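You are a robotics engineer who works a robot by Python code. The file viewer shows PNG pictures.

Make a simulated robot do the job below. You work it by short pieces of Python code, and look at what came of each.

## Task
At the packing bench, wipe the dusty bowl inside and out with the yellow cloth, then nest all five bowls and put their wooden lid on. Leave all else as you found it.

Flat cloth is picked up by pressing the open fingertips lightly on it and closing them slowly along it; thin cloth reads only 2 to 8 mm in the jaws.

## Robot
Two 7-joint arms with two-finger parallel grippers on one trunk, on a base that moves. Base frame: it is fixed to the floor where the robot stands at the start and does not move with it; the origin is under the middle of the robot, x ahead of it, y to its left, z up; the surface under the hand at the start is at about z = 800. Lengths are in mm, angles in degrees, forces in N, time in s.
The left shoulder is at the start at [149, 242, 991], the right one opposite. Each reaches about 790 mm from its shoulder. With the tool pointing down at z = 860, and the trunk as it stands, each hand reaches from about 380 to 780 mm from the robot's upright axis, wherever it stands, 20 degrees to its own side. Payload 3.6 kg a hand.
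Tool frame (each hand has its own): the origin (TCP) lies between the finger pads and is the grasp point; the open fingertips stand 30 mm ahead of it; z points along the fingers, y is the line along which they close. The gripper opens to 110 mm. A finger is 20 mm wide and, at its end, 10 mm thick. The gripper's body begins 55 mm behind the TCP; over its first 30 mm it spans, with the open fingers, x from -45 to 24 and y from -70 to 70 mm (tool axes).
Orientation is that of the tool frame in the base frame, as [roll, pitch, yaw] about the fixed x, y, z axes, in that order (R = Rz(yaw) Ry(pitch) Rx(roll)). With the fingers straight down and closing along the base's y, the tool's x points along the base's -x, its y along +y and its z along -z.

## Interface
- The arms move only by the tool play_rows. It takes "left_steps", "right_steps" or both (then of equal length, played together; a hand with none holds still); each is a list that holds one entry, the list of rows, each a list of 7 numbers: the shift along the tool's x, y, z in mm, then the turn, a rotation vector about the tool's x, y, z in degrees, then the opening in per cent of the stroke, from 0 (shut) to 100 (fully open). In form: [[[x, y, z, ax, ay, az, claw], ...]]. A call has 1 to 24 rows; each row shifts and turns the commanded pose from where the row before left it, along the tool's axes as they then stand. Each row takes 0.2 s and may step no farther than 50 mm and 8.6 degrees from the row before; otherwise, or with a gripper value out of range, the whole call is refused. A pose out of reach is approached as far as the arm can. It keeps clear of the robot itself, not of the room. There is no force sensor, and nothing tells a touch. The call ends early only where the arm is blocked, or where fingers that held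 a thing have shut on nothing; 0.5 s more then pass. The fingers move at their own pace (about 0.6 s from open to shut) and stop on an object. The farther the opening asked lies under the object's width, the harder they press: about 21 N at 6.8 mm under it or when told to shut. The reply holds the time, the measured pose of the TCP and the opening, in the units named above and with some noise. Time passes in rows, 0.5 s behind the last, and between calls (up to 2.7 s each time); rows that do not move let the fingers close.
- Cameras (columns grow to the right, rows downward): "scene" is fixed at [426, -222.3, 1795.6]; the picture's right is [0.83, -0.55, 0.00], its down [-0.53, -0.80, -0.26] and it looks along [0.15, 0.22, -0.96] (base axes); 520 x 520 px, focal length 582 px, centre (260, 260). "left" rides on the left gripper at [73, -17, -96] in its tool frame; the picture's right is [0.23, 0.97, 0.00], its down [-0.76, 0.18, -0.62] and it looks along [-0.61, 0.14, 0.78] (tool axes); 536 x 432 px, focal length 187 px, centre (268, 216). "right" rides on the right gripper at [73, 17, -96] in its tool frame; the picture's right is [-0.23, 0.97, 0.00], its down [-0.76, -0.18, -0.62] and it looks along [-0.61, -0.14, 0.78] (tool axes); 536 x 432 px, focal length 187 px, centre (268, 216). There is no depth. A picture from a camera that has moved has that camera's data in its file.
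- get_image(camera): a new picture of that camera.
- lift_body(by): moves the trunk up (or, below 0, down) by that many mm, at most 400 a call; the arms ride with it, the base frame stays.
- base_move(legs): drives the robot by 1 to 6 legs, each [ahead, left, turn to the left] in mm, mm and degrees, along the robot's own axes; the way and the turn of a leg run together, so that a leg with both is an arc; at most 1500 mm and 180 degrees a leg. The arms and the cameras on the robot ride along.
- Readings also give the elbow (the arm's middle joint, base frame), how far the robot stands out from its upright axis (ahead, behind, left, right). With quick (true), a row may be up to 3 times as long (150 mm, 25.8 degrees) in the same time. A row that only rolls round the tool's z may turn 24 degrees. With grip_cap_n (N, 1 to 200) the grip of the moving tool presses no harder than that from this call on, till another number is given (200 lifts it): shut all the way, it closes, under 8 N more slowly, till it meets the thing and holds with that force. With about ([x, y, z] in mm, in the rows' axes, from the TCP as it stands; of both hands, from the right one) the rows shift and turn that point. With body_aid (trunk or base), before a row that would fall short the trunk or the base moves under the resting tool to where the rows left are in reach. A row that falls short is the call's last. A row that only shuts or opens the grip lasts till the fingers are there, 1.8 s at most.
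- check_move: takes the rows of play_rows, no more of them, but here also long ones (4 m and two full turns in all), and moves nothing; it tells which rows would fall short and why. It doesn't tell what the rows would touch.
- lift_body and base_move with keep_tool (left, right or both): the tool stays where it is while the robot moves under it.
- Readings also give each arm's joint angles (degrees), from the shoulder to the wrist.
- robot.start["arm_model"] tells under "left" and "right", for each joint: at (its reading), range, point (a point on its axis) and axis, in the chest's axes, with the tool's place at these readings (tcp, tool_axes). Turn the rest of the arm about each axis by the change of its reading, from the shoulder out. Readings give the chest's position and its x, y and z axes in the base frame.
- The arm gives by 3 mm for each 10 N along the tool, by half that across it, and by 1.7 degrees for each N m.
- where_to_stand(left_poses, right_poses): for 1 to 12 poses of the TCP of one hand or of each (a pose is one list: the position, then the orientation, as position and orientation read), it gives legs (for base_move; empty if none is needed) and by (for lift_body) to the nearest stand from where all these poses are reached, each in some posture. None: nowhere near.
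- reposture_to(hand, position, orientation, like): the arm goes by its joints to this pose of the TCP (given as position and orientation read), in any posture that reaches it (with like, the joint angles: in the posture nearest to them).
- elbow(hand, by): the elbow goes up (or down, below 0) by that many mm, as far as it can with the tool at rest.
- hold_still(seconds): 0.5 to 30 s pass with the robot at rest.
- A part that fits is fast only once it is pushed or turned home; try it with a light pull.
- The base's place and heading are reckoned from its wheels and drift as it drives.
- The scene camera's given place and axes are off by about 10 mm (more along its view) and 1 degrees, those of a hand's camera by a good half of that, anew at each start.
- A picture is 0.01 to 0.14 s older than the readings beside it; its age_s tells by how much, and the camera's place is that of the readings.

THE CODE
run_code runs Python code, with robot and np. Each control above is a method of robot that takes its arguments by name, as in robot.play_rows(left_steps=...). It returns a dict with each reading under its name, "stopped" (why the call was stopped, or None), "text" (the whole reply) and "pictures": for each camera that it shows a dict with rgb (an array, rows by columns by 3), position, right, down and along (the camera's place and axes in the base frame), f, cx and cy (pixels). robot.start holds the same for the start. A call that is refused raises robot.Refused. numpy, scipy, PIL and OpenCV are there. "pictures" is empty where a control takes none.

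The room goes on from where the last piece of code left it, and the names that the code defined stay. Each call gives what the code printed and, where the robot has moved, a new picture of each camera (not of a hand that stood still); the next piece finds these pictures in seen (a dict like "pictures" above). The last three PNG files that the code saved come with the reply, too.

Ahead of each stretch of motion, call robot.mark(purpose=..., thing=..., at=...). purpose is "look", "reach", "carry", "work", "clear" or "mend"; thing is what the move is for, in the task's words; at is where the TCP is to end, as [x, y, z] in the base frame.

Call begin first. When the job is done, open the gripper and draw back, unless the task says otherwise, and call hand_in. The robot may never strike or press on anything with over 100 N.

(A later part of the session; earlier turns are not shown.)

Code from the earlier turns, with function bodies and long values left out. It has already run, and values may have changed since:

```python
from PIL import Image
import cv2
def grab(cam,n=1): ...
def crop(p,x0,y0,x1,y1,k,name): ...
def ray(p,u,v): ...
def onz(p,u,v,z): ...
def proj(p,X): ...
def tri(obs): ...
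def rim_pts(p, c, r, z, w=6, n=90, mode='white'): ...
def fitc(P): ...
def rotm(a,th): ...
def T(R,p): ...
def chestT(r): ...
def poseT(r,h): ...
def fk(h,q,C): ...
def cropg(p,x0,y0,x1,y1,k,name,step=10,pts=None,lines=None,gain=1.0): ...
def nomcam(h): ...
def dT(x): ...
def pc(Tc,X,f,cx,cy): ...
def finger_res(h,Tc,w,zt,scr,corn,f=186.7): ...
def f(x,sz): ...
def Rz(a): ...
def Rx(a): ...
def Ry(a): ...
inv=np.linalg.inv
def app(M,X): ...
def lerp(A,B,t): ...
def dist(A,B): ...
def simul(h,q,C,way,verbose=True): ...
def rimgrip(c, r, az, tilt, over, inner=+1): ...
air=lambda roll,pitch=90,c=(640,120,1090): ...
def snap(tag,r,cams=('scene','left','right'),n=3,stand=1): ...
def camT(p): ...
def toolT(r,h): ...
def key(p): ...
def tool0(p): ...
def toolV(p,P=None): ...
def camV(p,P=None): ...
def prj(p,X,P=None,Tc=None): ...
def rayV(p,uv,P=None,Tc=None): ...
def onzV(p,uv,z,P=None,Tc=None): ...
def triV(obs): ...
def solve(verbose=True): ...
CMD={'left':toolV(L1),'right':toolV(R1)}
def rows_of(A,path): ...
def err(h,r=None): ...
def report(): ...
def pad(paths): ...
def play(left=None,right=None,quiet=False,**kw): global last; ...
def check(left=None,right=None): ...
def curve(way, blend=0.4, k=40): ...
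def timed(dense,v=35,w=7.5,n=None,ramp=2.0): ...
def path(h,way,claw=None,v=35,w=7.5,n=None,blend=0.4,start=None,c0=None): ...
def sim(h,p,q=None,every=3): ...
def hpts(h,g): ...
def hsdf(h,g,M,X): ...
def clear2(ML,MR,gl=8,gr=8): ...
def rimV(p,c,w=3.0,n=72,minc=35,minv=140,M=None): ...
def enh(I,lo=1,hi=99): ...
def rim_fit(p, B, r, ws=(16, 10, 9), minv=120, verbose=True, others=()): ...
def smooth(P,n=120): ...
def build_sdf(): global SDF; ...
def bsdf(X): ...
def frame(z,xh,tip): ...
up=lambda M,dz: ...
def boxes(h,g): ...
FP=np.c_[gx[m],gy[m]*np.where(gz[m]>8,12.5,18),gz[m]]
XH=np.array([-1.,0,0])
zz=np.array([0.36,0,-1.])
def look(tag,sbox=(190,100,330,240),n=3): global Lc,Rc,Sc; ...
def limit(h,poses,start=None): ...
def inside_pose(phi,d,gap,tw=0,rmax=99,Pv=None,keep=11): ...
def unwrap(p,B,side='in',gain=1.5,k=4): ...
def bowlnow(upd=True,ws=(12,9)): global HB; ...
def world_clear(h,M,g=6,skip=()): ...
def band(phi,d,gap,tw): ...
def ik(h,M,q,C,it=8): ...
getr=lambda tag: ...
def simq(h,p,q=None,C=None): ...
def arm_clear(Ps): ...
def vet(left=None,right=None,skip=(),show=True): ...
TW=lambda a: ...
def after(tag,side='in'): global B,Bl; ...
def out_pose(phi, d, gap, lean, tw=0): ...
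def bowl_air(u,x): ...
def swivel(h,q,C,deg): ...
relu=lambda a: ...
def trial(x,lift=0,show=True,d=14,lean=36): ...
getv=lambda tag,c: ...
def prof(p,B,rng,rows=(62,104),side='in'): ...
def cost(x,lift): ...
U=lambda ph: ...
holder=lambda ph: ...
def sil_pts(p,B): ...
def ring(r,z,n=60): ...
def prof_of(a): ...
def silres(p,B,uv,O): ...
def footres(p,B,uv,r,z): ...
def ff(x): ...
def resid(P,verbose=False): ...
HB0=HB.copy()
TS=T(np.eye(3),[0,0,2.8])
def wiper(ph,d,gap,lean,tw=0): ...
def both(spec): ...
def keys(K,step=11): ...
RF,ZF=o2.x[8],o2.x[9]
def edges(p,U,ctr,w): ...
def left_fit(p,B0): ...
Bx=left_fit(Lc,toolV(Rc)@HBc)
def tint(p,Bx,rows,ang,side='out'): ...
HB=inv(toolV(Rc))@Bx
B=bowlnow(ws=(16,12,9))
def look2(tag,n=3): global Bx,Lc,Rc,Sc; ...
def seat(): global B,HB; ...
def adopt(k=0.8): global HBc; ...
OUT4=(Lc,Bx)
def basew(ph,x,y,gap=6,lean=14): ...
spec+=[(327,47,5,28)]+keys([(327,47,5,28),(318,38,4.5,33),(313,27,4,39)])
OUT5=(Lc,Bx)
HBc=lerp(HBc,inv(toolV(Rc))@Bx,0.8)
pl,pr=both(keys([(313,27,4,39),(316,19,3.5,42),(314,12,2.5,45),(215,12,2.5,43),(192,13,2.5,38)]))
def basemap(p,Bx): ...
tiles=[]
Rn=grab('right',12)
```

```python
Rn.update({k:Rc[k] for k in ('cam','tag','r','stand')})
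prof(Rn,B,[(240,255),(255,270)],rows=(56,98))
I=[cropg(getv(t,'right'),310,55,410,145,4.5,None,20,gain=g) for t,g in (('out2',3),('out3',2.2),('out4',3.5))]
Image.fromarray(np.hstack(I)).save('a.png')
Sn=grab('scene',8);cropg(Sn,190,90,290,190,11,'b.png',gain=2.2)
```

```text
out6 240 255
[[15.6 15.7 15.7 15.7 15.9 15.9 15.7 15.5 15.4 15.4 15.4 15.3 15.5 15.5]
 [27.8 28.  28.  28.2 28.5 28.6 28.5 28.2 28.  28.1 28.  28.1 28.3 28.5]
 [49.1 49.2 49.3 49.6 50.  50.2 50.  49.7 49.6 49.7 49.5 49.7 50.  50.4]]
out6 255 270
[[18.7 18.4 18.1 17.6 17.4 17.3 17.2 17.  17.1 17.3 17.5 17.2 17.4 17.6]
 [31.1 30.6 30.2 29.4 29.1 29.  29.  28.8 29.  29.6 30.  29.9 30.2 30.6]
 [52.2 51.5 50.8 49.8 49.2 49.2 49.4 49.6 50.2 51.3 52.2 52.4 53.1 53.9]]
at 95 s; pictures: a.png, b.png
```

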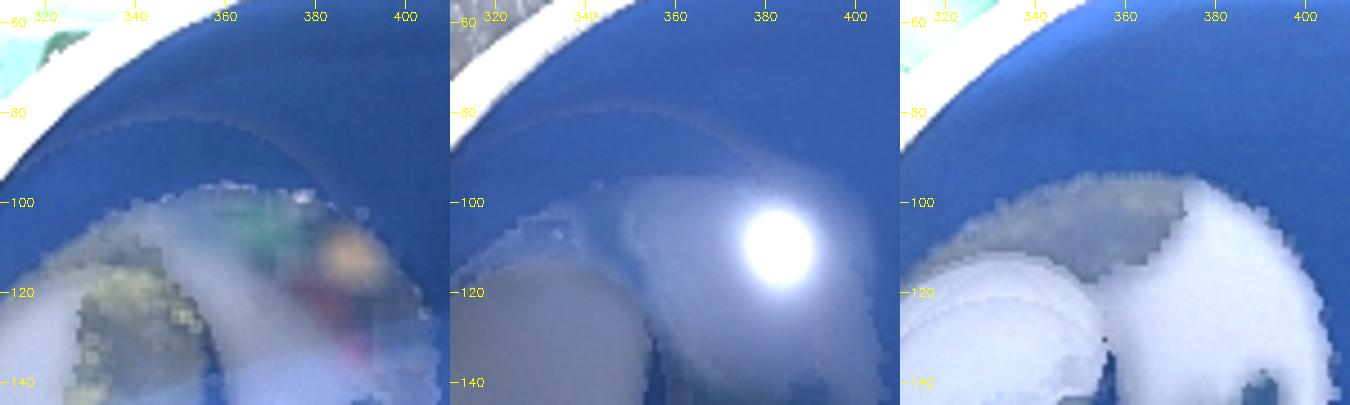

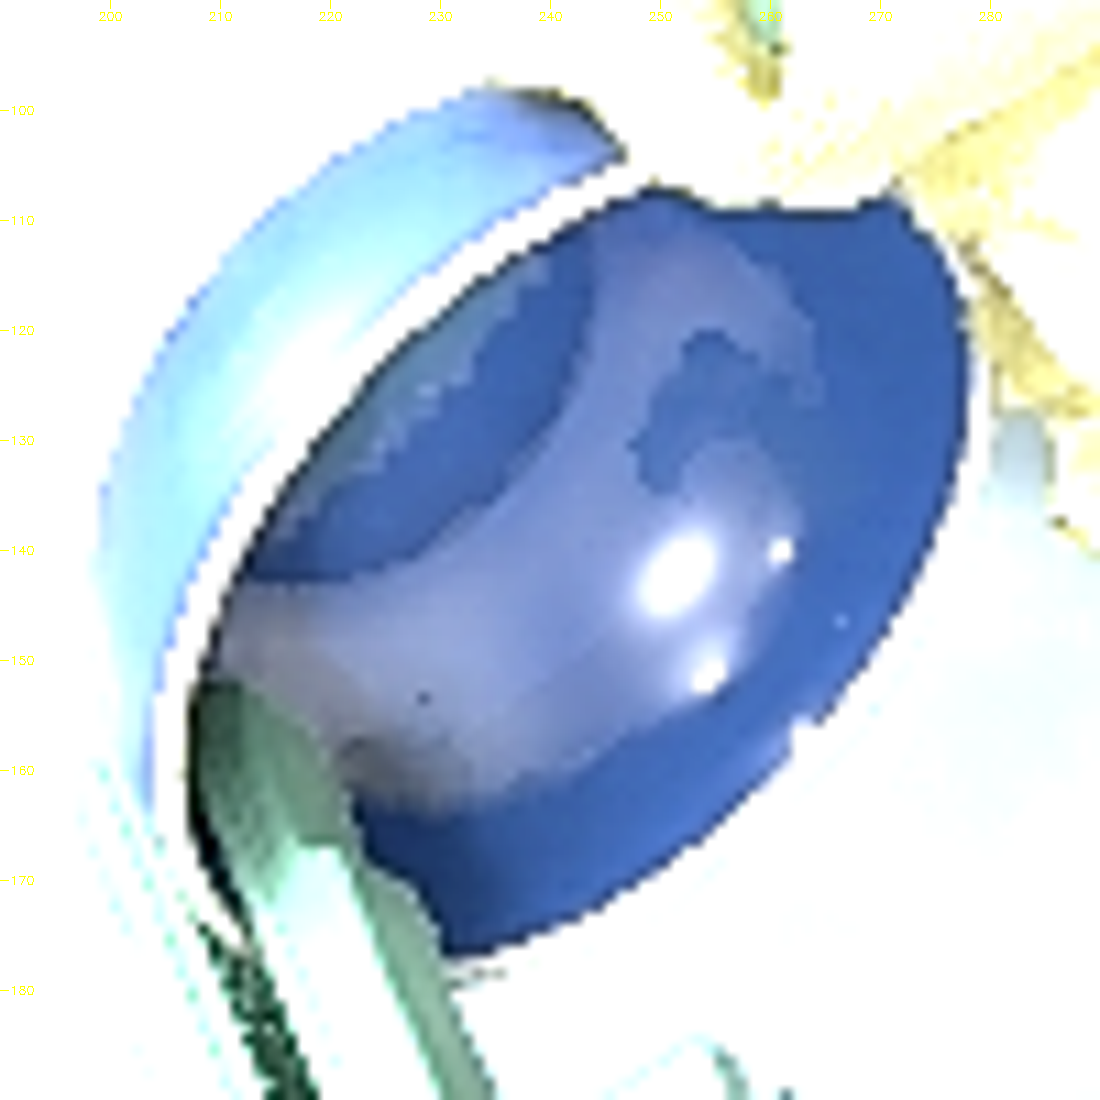

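```python
Hs=lerp(HB,HB0,0.3)
def upright(H,c,az):
    g=app(inv(H),[0,0,8]);return T(Rz(az-np.degrees(np.arctan2(g[1],g[0]))),c)@inv(H)
W2=np.array([668,120,849.5])
gS=upright(Hs,W2,160)
waitL=T(Rz(-90),W2)@frame(np.array([0.5,-0.05,-1.]),Rz(0)@XH,np.array([-170,20,140.]))
pl=path('left',[T(Rz(24)@CMD['left'][:3,:3],CMD['left'][:3,3]+[5,65,25]),waitL],v=22,w=6.5)
mid=lerp(CMD['right'],gS,0.85);mid[:3,3]=gS[:3,3]+[-10,-25,75]
pr=[(CMD['right'],0)]*3+path('right',[mid,up(gS,12)],v=22,w=7)
P,n=pad({'left':pl,'right':pr});print([round(bsdf(app(inv(b@HBc)@a,FP)).min()) for (a,_),(b,_) in zip(P['left'],P['right'])])
print('bowl low',[round(app(b@Hs,np.vstack([ring(62,0),ring(55,-28),ring(34,-49)]))[:,2].min()) for b,_ in pr])
check(pl,pr)
if vet(pl,pr):
    robot.mark(purpose='carry',thing='the wiped bowl, upright onto the bench',at=[float(v) for v in gS[:3,3]])
    play(pl,pr);look('set0');B=bowlnow(ws=(16,12,9))
```

```text
[5, 13, 28, 44, 55, 63, 70, 77, 83, 89, 96, 104, 112, 120, 129, 138, 149, 157, 162]
bowl low [1021, 1021, 1021, 1015, 1005, 990, 975, 962, 949, 935, 920, 906, 893, 879, 864, 847, 830, 818, 812]
every row is in reach
rows 19 hand-hand (np.float64(54.1), 'f-', 'cam', 18)
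left ik 0.0 margins [ 93.  32. 112.  57.   7.  24. 139.] arm 146 bench hand (141.0, 'white', 'f+') end elbow [ 473.  499. 1041.]
right ik 0.0 margins [ 76.  29.  46.  14.  13.  63. 103.] arm 133 red hand (89.1, 'bench', 'body') end elbow [ 522. -128. 1097.]
left [ 688.8  303.7 1014.5] open 4.9 err [-1.   0.5 -1.2] [0.1 0.2 0.1] q [  74.   30.  -36.   84.  136. -140.    8.] elb [ 476.  502. 1042.]
right [611.  142.7 859.3] open 5.2 err [-1.9  2.7  0.9] [ 0.3  0.1 -0.1] q [  96.    6. -104.   95. -145.   97.   -6.] elb [ 528. -123. 1113.]
t 99.6 chest [194.0, 119.7, 1149.4] stopped None
rim [67] med 0.19 centre [665.5 121.5 862.7] axis [0.004, 0.006, 1.0]
in hand: shift [-0.4 -0.5 -1. ] turn [ 0.1 -0.1  0.5] TCP in bowl [58.  -1.4 -3.5] tool z [-0.333, -0.045, -0.942]
at 100 s; pictures: scene, right, left, a.png, b.png, c.png
```

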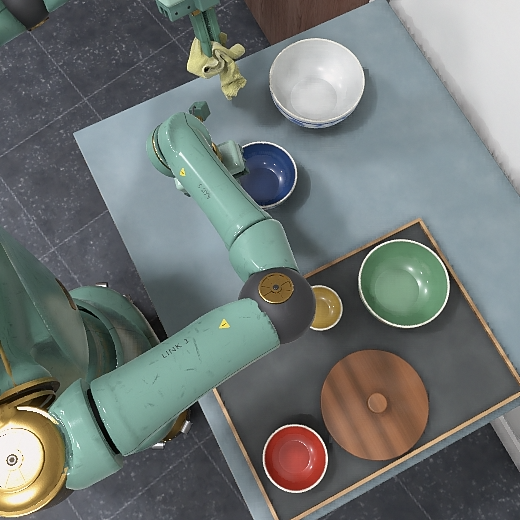

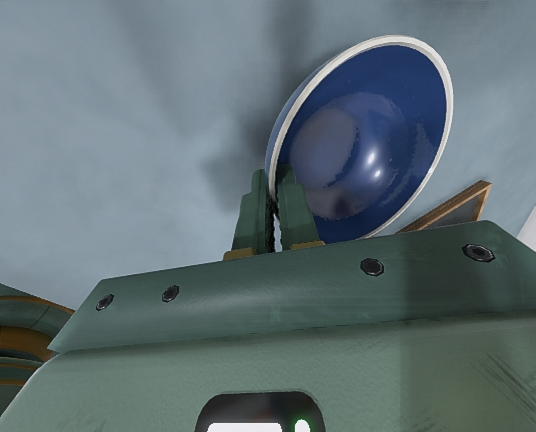

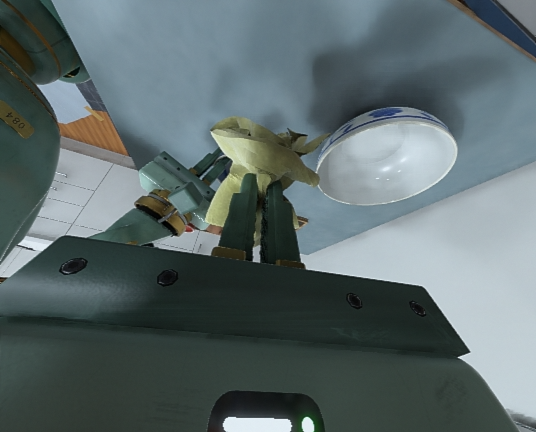

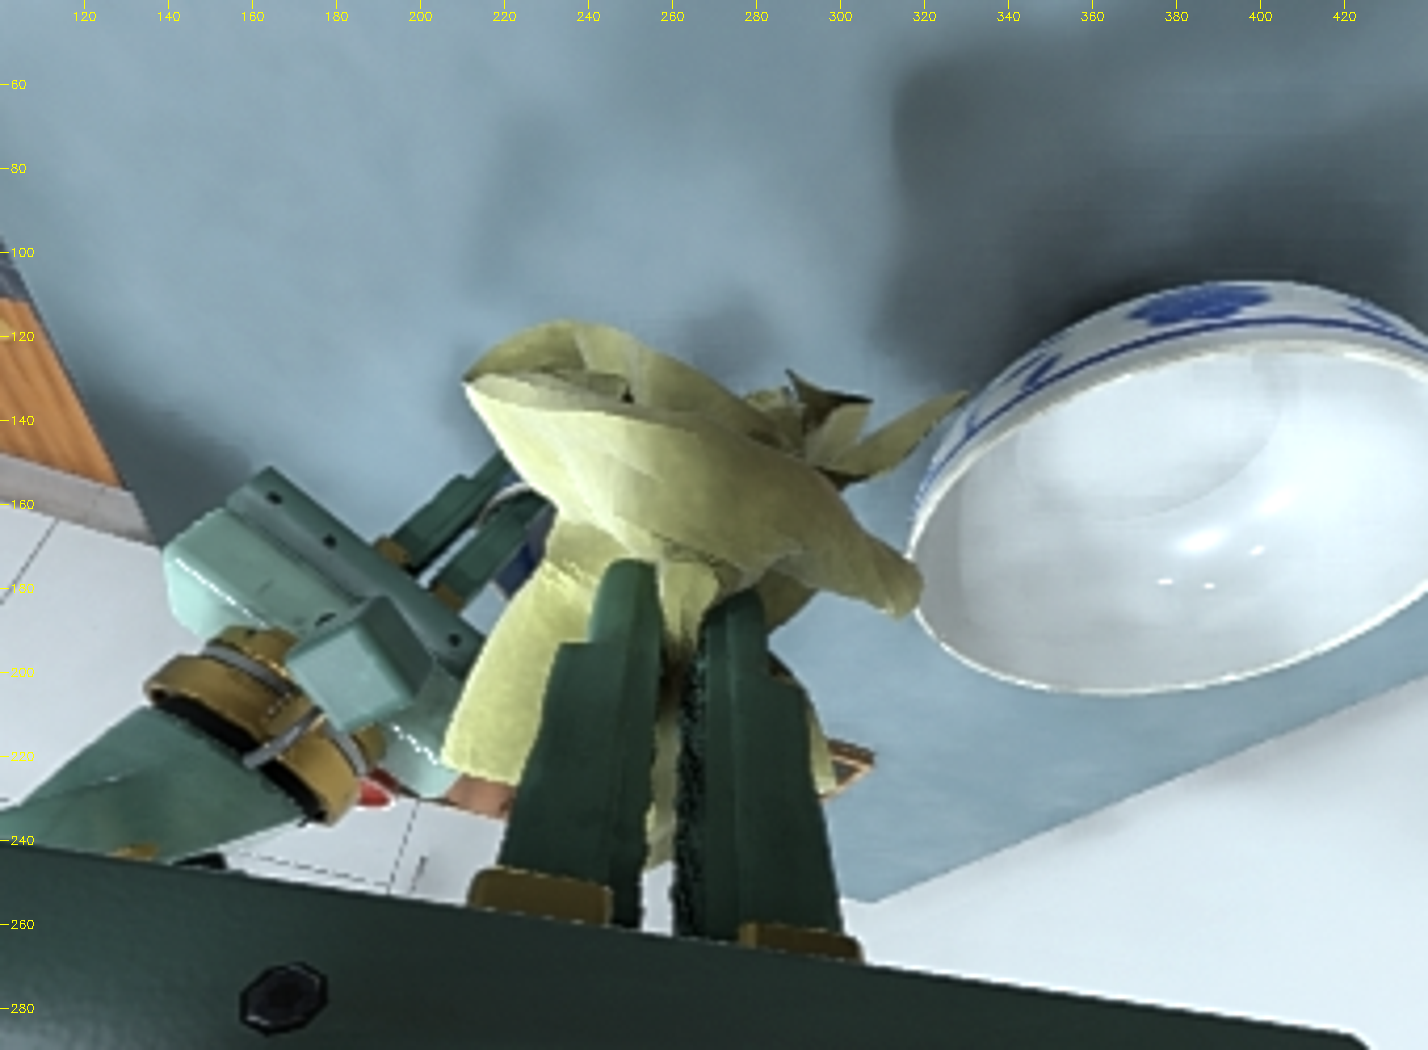

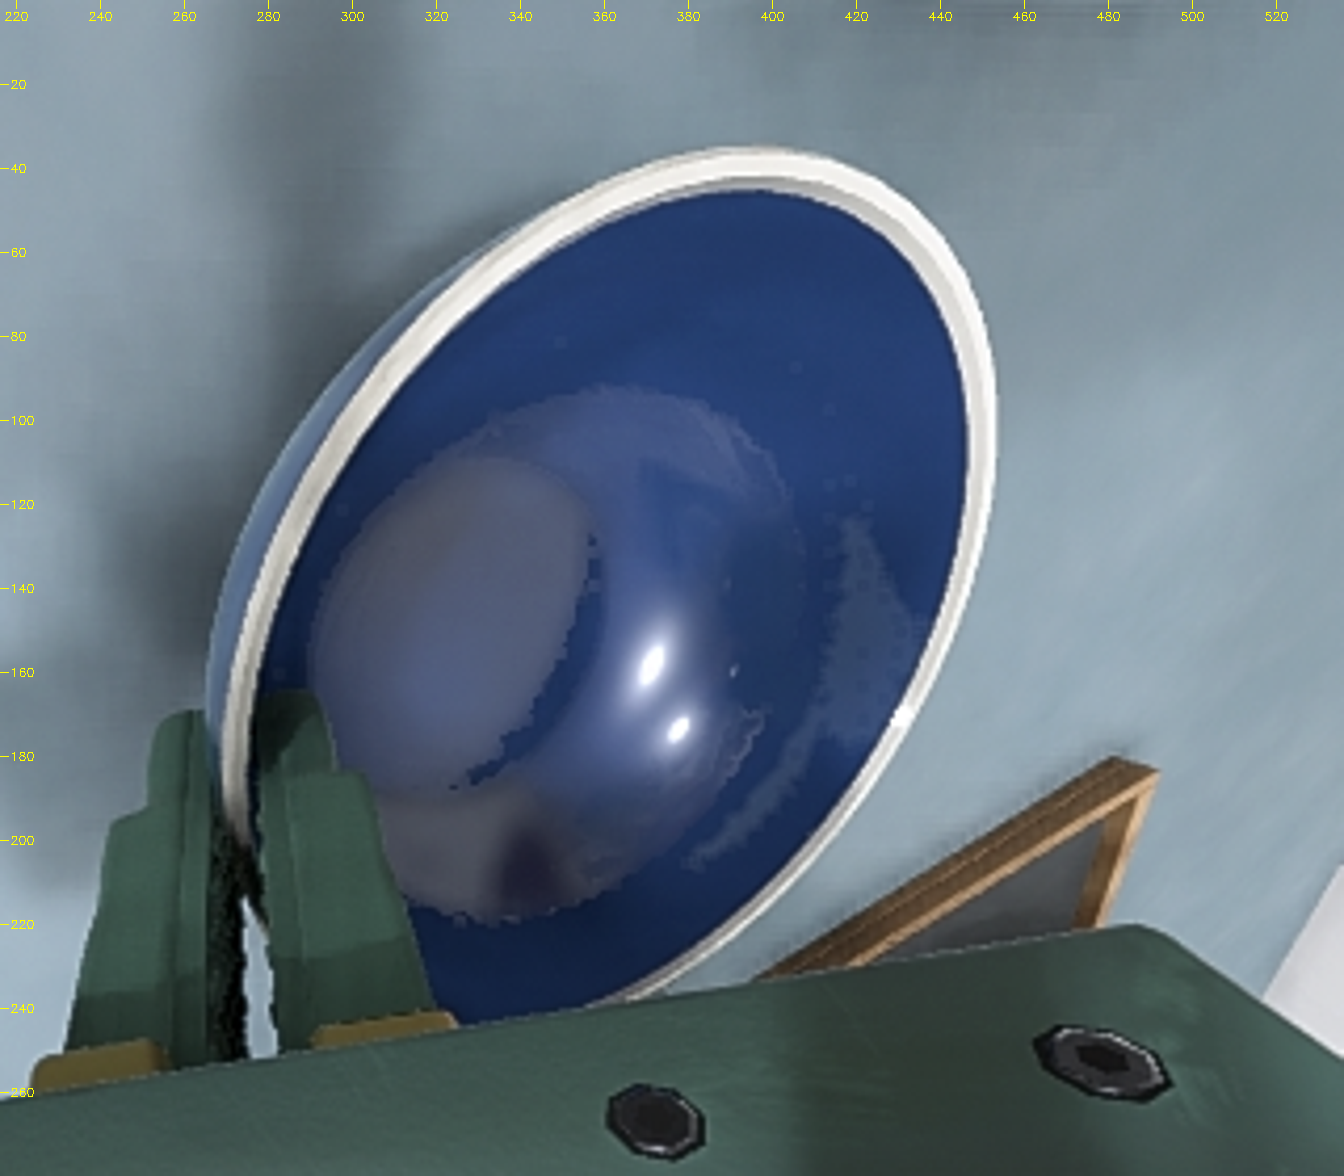

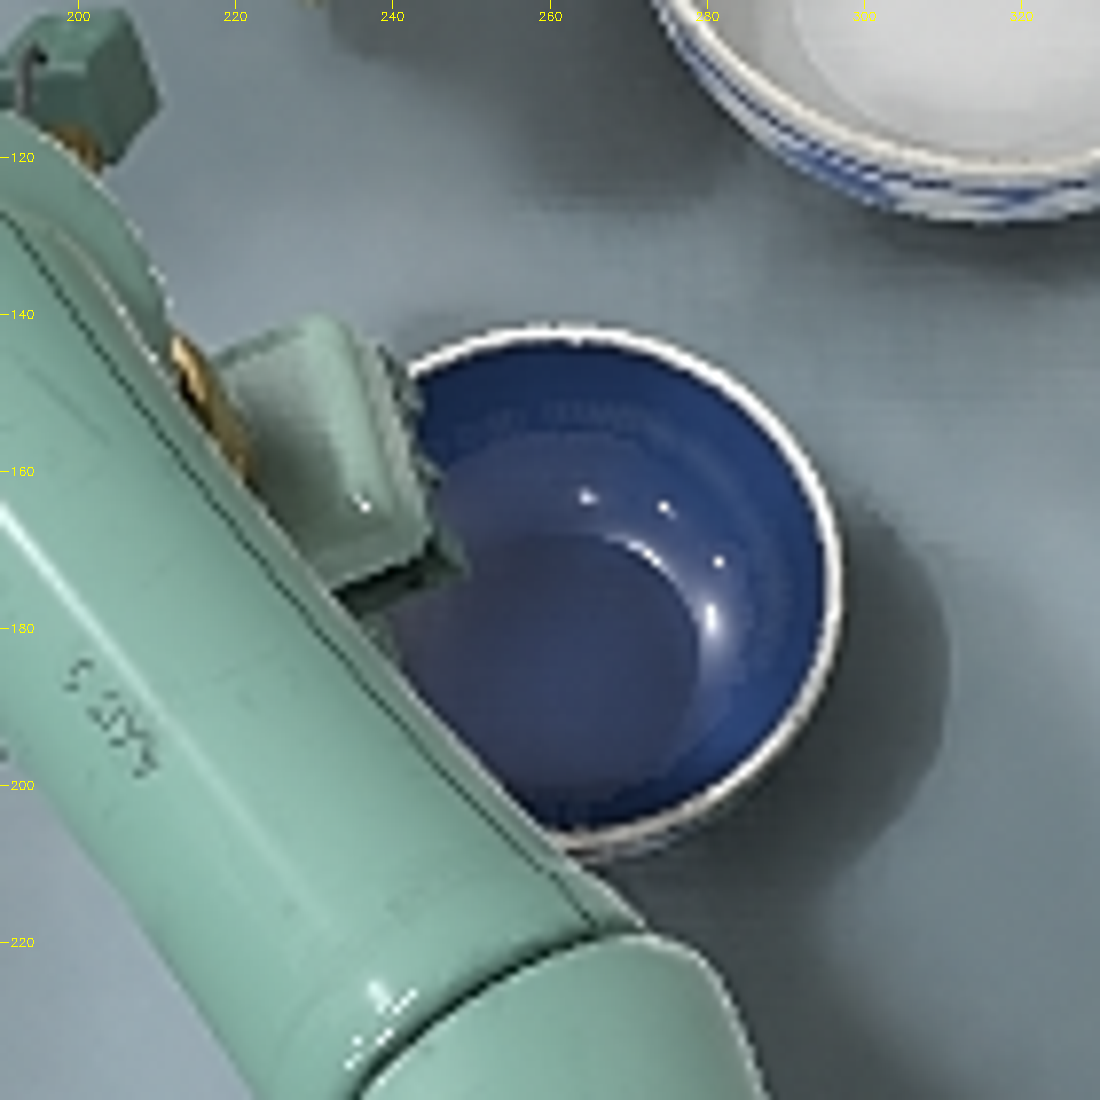

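```python
def resync(h,p,k=0.6):
    CMD[h][:3,3]+=k*(tool0(p)[:3,3]-CMD[h][:3,3])
resync('right',Rc)
dz=849.4-B[2,3];c2=np.r_[B[:2,3],849.5];g0=up(CMD['right'],dz)
pr=[(up(CMD['right'],dz*t),0) for t in (.35,.7,.9,1)]
robot.mark(purpose='carry',thing='the wiped bowl, onto the bench',at=[float(v) for v in g0[:3,3]])
play(None,pr+[(g0,0),(g0,30)],quiet=True)
gp=lambda az:rimgrip(c2,61,az,19.5,31.5)
arc=timed([g0]+[gp(a) for a in np.linspace(172,270,40)],v=25,w=7.7)
pr=[(M,30) for M in arc]
if vet(None,pr):
    robot.mark(purpose='reach',thing="the dusty bowl's rim, a new place",at=[float(v) for v in arc[-1][:3,3]])
    play(None,pr+[(arc[-1],0),(arc[-1],0)]);look('regrip');HB=HB0.copy();B=bowlnow(ws=(16,12,9))
```

```text
rows 16 hand-hand (np.float64(60.8), 'f-', 'cam', 0)
right ik 0.0 margins [70. 29. 36. 38. 18. 69. 30.] arm 140 green hand (76.9, 'bench', 'body') end elbow [ 508. -225. 1126.]
left [ 688.7  303.6 1014.6] open 4.9 err [-1.1  0.5 -1.1] [0.1 0.2 0.1] q [  74.   30.  -36.   84.  136. -140.    8.] elb [ 476.  502. 1042.]
right [665.7  60.  846.7] open 7.6 err [-0.2 -0.9 -0.9] [-0.1  0.1  0.1] q [  99.   24. -109.   85.  -95.   62. -142.] elb [ 508. -224. 1126.]
t 105.6 chest [193.9, 119.7, 1149.4] stopped None
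rim [70] med 0.15 centre [667.8 120.1 848.9] axis [-0.006, -0.014, 1.0]
in hand: shift [-0.4  0.9  0.9] turn [-1.6 -0.4  0.2] TCP in bowl [60.2 -1.8 -0.9] tool z [-0.32, -0.008, -0.947]
at 106 s; pictures: scene, right, a.png, b.png, c.png
```

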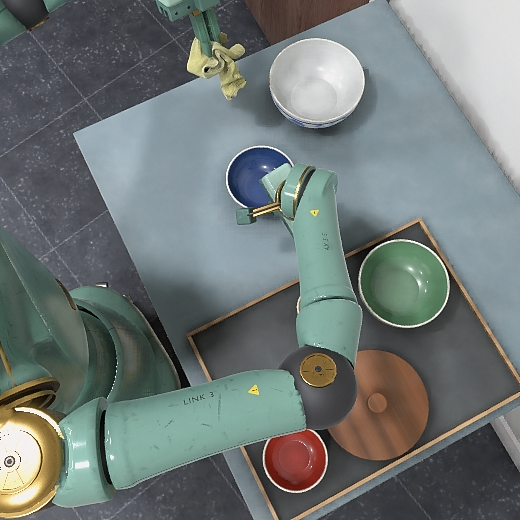

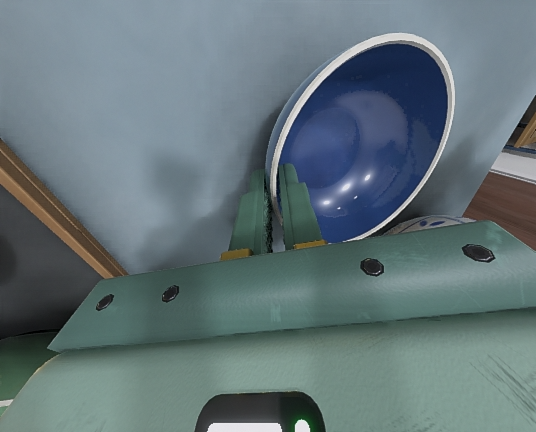

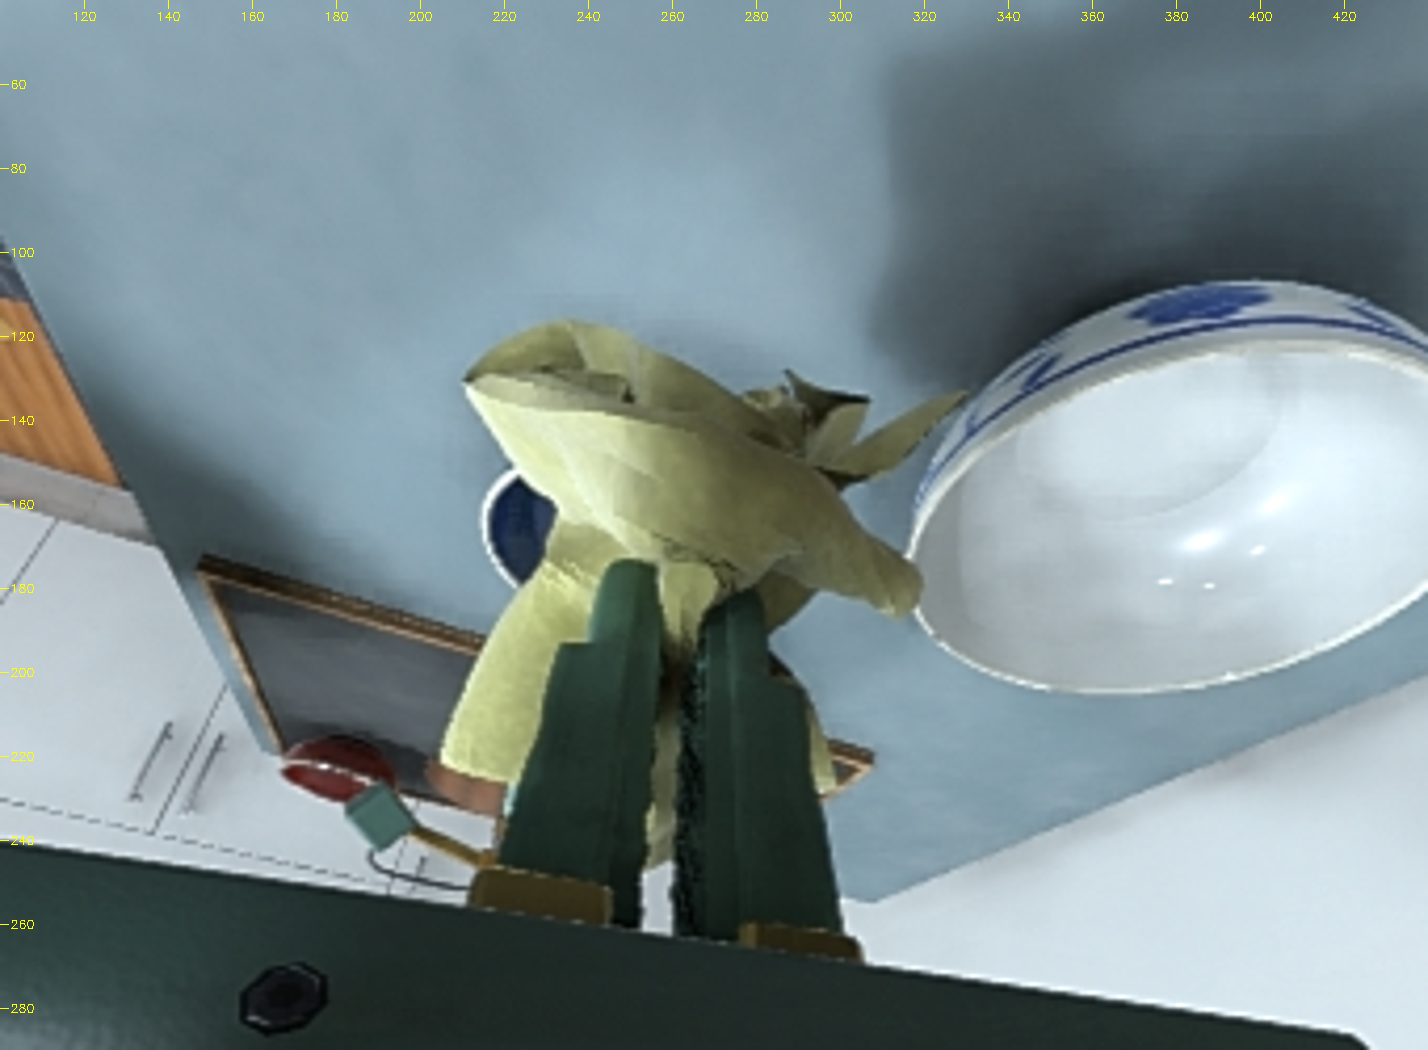

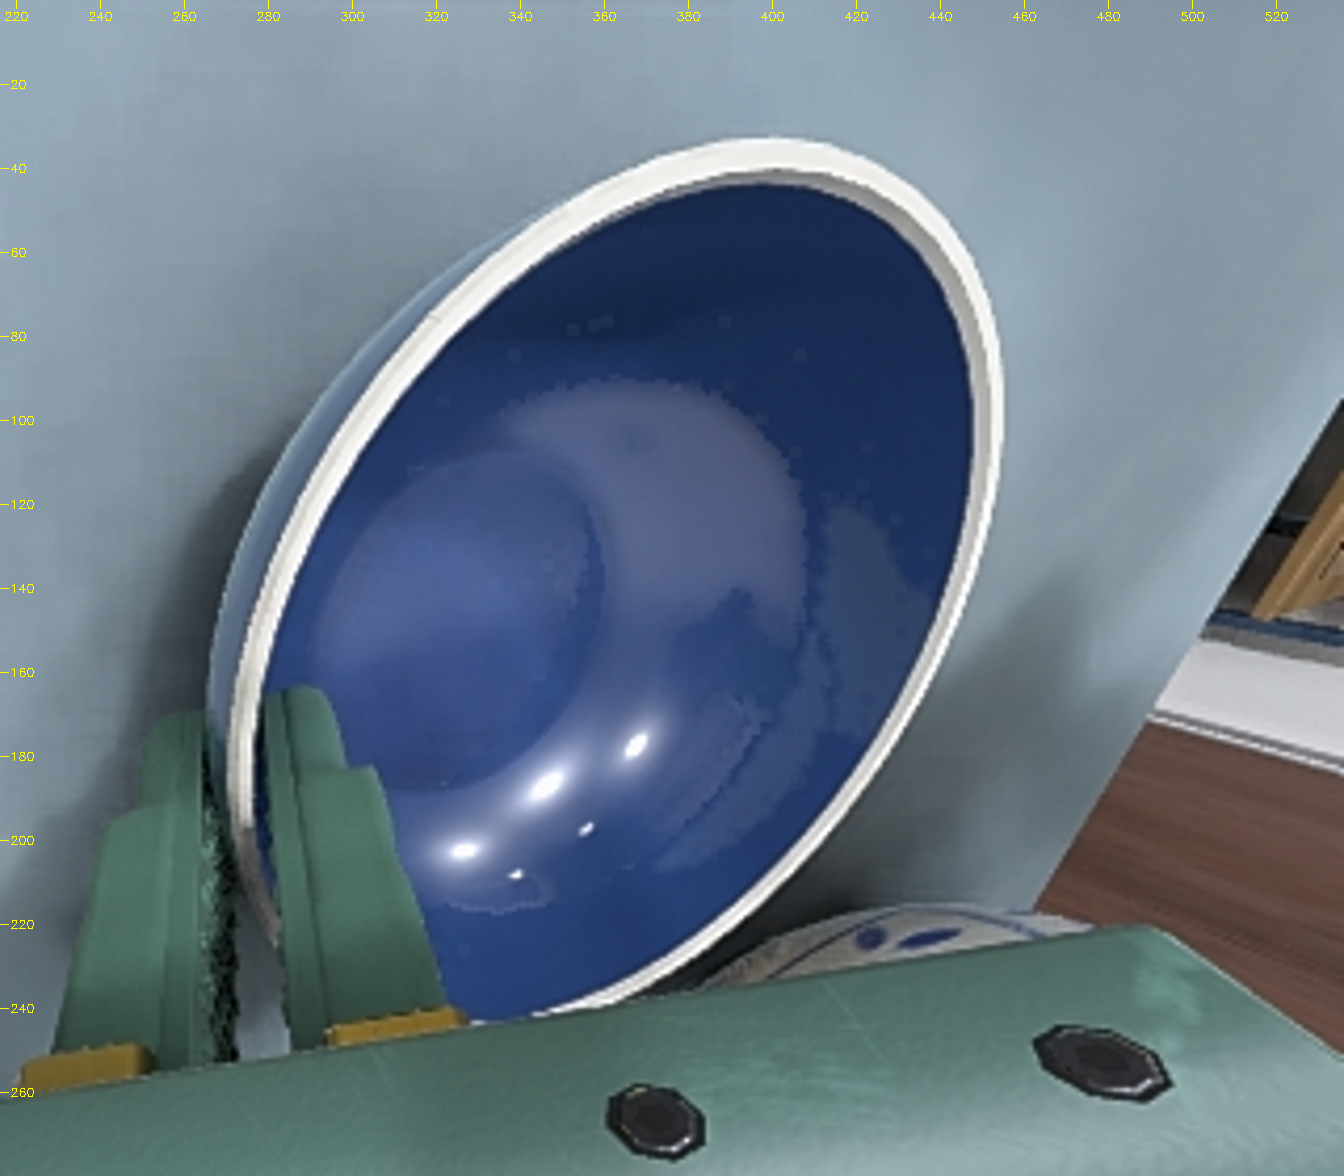

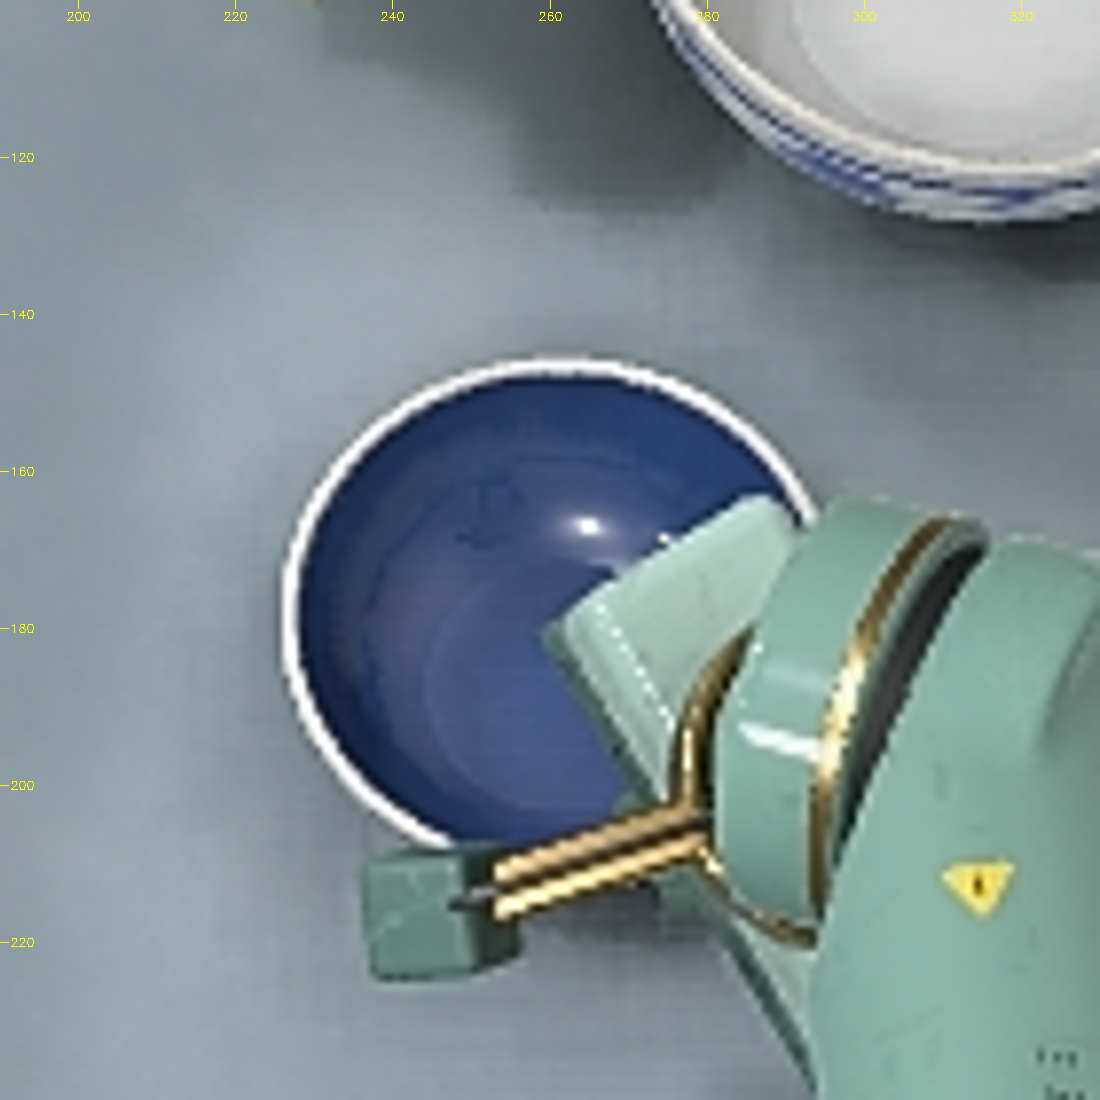

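```python
Wset=(Lc,)
resync('left',Lc);resync('right',Rc)
BW=T(Rz(-90),[B[0,3]-0.5,B[1,3],850.2])
def side_pose(phi,d,gap,lean=26,lag=0.72):
    e=np.array([np.cos(np.radians(phi)),np.sin(np.radians(phi)),0]);p2=215+(phi-215)*lag;e2=np.array([np.cos(np.radians(p2)),np.sin(np.radians(p2)),0])
    z=-e2*np.sin(np.radians(lean))-[0,0,np.cos(np.radians(lean))];lo,hi=66,110
    for _ in range(11):
        r=(lo+hi)/2
        if bsdf(app(frame(z,e2,r*e-[0,0,d]),FP)).min()>gap: hi=r
        else: lo=r
    return frame(z,e2,hi*e-[0,0,d])
c_=inside_pose(170,27,9,rmax=8)[0]
ent=path('left',[BW@frame(zz,XH,np.array([-26,0,66.])),BW@frame(zz,XH,np.array([-8,0,12.])),BW@c_@TS],v=22,w=6)
arc1=[band(185,20,5,0)[0]]+[band(a,11,2.5,TW(a))[0] for a in np.linspace(198,298,8)]+[band(a,9,2.5,TW(a))[0] for a in np.linspace(285,208,6)]
e_=np.array([np.cos(np.radians(208)),np.sin(np.radians(208)),0])
over=[frame(-e_*0.17-[0,0,1],Rz(14)@XH,e_*43+[0,0,3]),frame(-e_*0.25-[0,0,1],Rz(19)@XH,e_*52+[0,0,13]),frame(-e_*0.33-[0,0,1],Rz(24)@XH,e_*68+[0,0,13]),frame(-e_*0.41-[0,0,1],Rz(28)@XH,e_*77+[0,0,2])]
arc2=[side_pose(a,16,2.5) for a in np.linspace(212,284,8)]
seq=arc1+over+arc2;print(np.array([bsdf(app(M,FP)).min() for M in seq]))
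pl=ent+limit('left',[BW@M@TS for M in seq],start=ent[-1][0])
check(pl)
if vet(pl):
    robot.mark(purpose='work',thing='the dusty bowl, the strip that was under the fingers',at=[float(v) for v in pl[-1][0][:3,3]])
    play(pl);look('strip',sbox=(150,100,320,250));B=bowlnow(ws=(16,12,9))
```

```text
[ 4.9  2.5  2.4  2.4  2.4  2.4  2.4  2.4  2.4  2.4  2.4  2.4  2.4  2.4  2.4  2.1  8.7 12.6  6.6  2.5  2.5  2.5  2.5  2.5  2.5  2.5  2.5]
every row is in reach
rows 43 hand-hand (np.float64(-8.7), 'body', 'cam', 42)
left ik 0.0 margins [97. 17. 99. 28. 29. 22. 75.] arm 2 bench hand (50.4, 'white', 'body') end elbow [359. 310. 874.]
at 106 s; pictures: scene
```

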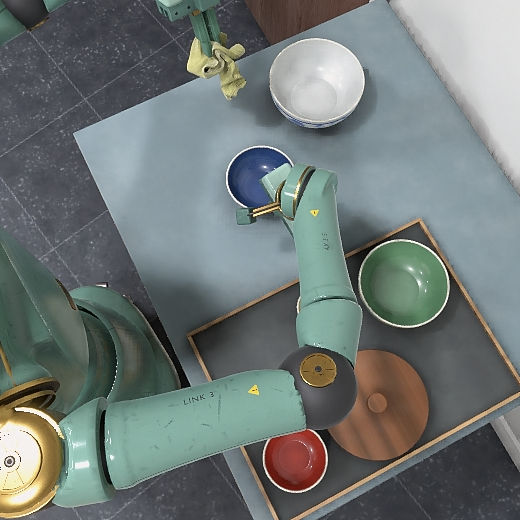

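```python
for lag,end in ((0.45,278),(0.3,278),(0.2,276),(0.1,274)):
    arc2=[side_pose(a,16,2.5,28,lag) for a in np.linspace(212,end,7)];c=clear2(BW@arc2[-1]@TS,CMD['right'],6,8);print(lag,end,c)
    if c[0]>10: break
robot.mark(purpose='reach',thing='the dusty bowl, left elbow up clear of the bench',at=[float(v) for v in CMD['left'][:3,3]])
last=robot.elbow(hand='left',by=130);report()
seq=arc1+over+arc2
pl=ent+limit('left',[BW@M@TS for M in seq],start=ent[-1][0])
check(pl)
if vet(pl):
    robot.mark(purpose='work',thing='the dusty bowl, the strip that was under the fingers',at=[float(v) for v in pl[-1][0][:3,3]])
    play(pl);look('strip',sbox=(150,100,320,250));B=bowlnow(ws=(16,12,9))
```

```text
0.45 278 (np.float64(15.1), 'body', 'cam')
left [ 688.9  303.9 1014.5] open 4.9 err [ 0.1  0.9 -0.9] [0.  0.2 0.1] q [105.  43. -90.  84. 143. -94. -22.] elb [ 462.  555. 1164.]
right [665.6  60.1 846.6] open 7.6 err [-0.3  0.3 -0.9] [-0.1  0.2  0.3] q [  99.   24. -109.   85.  -95.   62. -142.] elb [ 511. -227. 1126.]
t 107.2 chest [195.4, 120.7, 1147.3] stopped None
every row is in reach
rows 42 hand-hand (np.float64(9.3), 'motor', 'body', 23)
left ik 0.0 margins [65. 40. 41. 26. 22. 71. 68.] arm 110 white hand (50.4, 'white', 'body') end elbow [ 515.  436. 1095.]
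left [578.2 116.2 859.8] open 5.0 err [-0.6  1.2  1.4] [-0.4  0.  -0.1] q [  93.   19. -106.  116.   71.  -83.  105.] elb [ 512.  436. 1102.]
right [665.   60.8 848.5] open 7.5 err [-0.5  0.5  0.6] [-0.1  0.2 -0.1] q [  99.   24. -109.   85.  -95.   62. -141.] elb [ 511. -223. 1125.]
t 116.5 chest [195.2, 119.5, 1148.9] stopped None
rim [53] med 0.18 centre [668.4 121.6 848.8] axis [0.001, -0.017, 1.0]
in hand: shift [-0.2  0.1  0.4] turn [-0.2  0.2  0.3] TCP in bowl [60.4 -1.8 -0.3] tool z [-0.316, -0.004, -0.949]
at 117 s; pictures: scene, left, a.png, b.png, c.png
```

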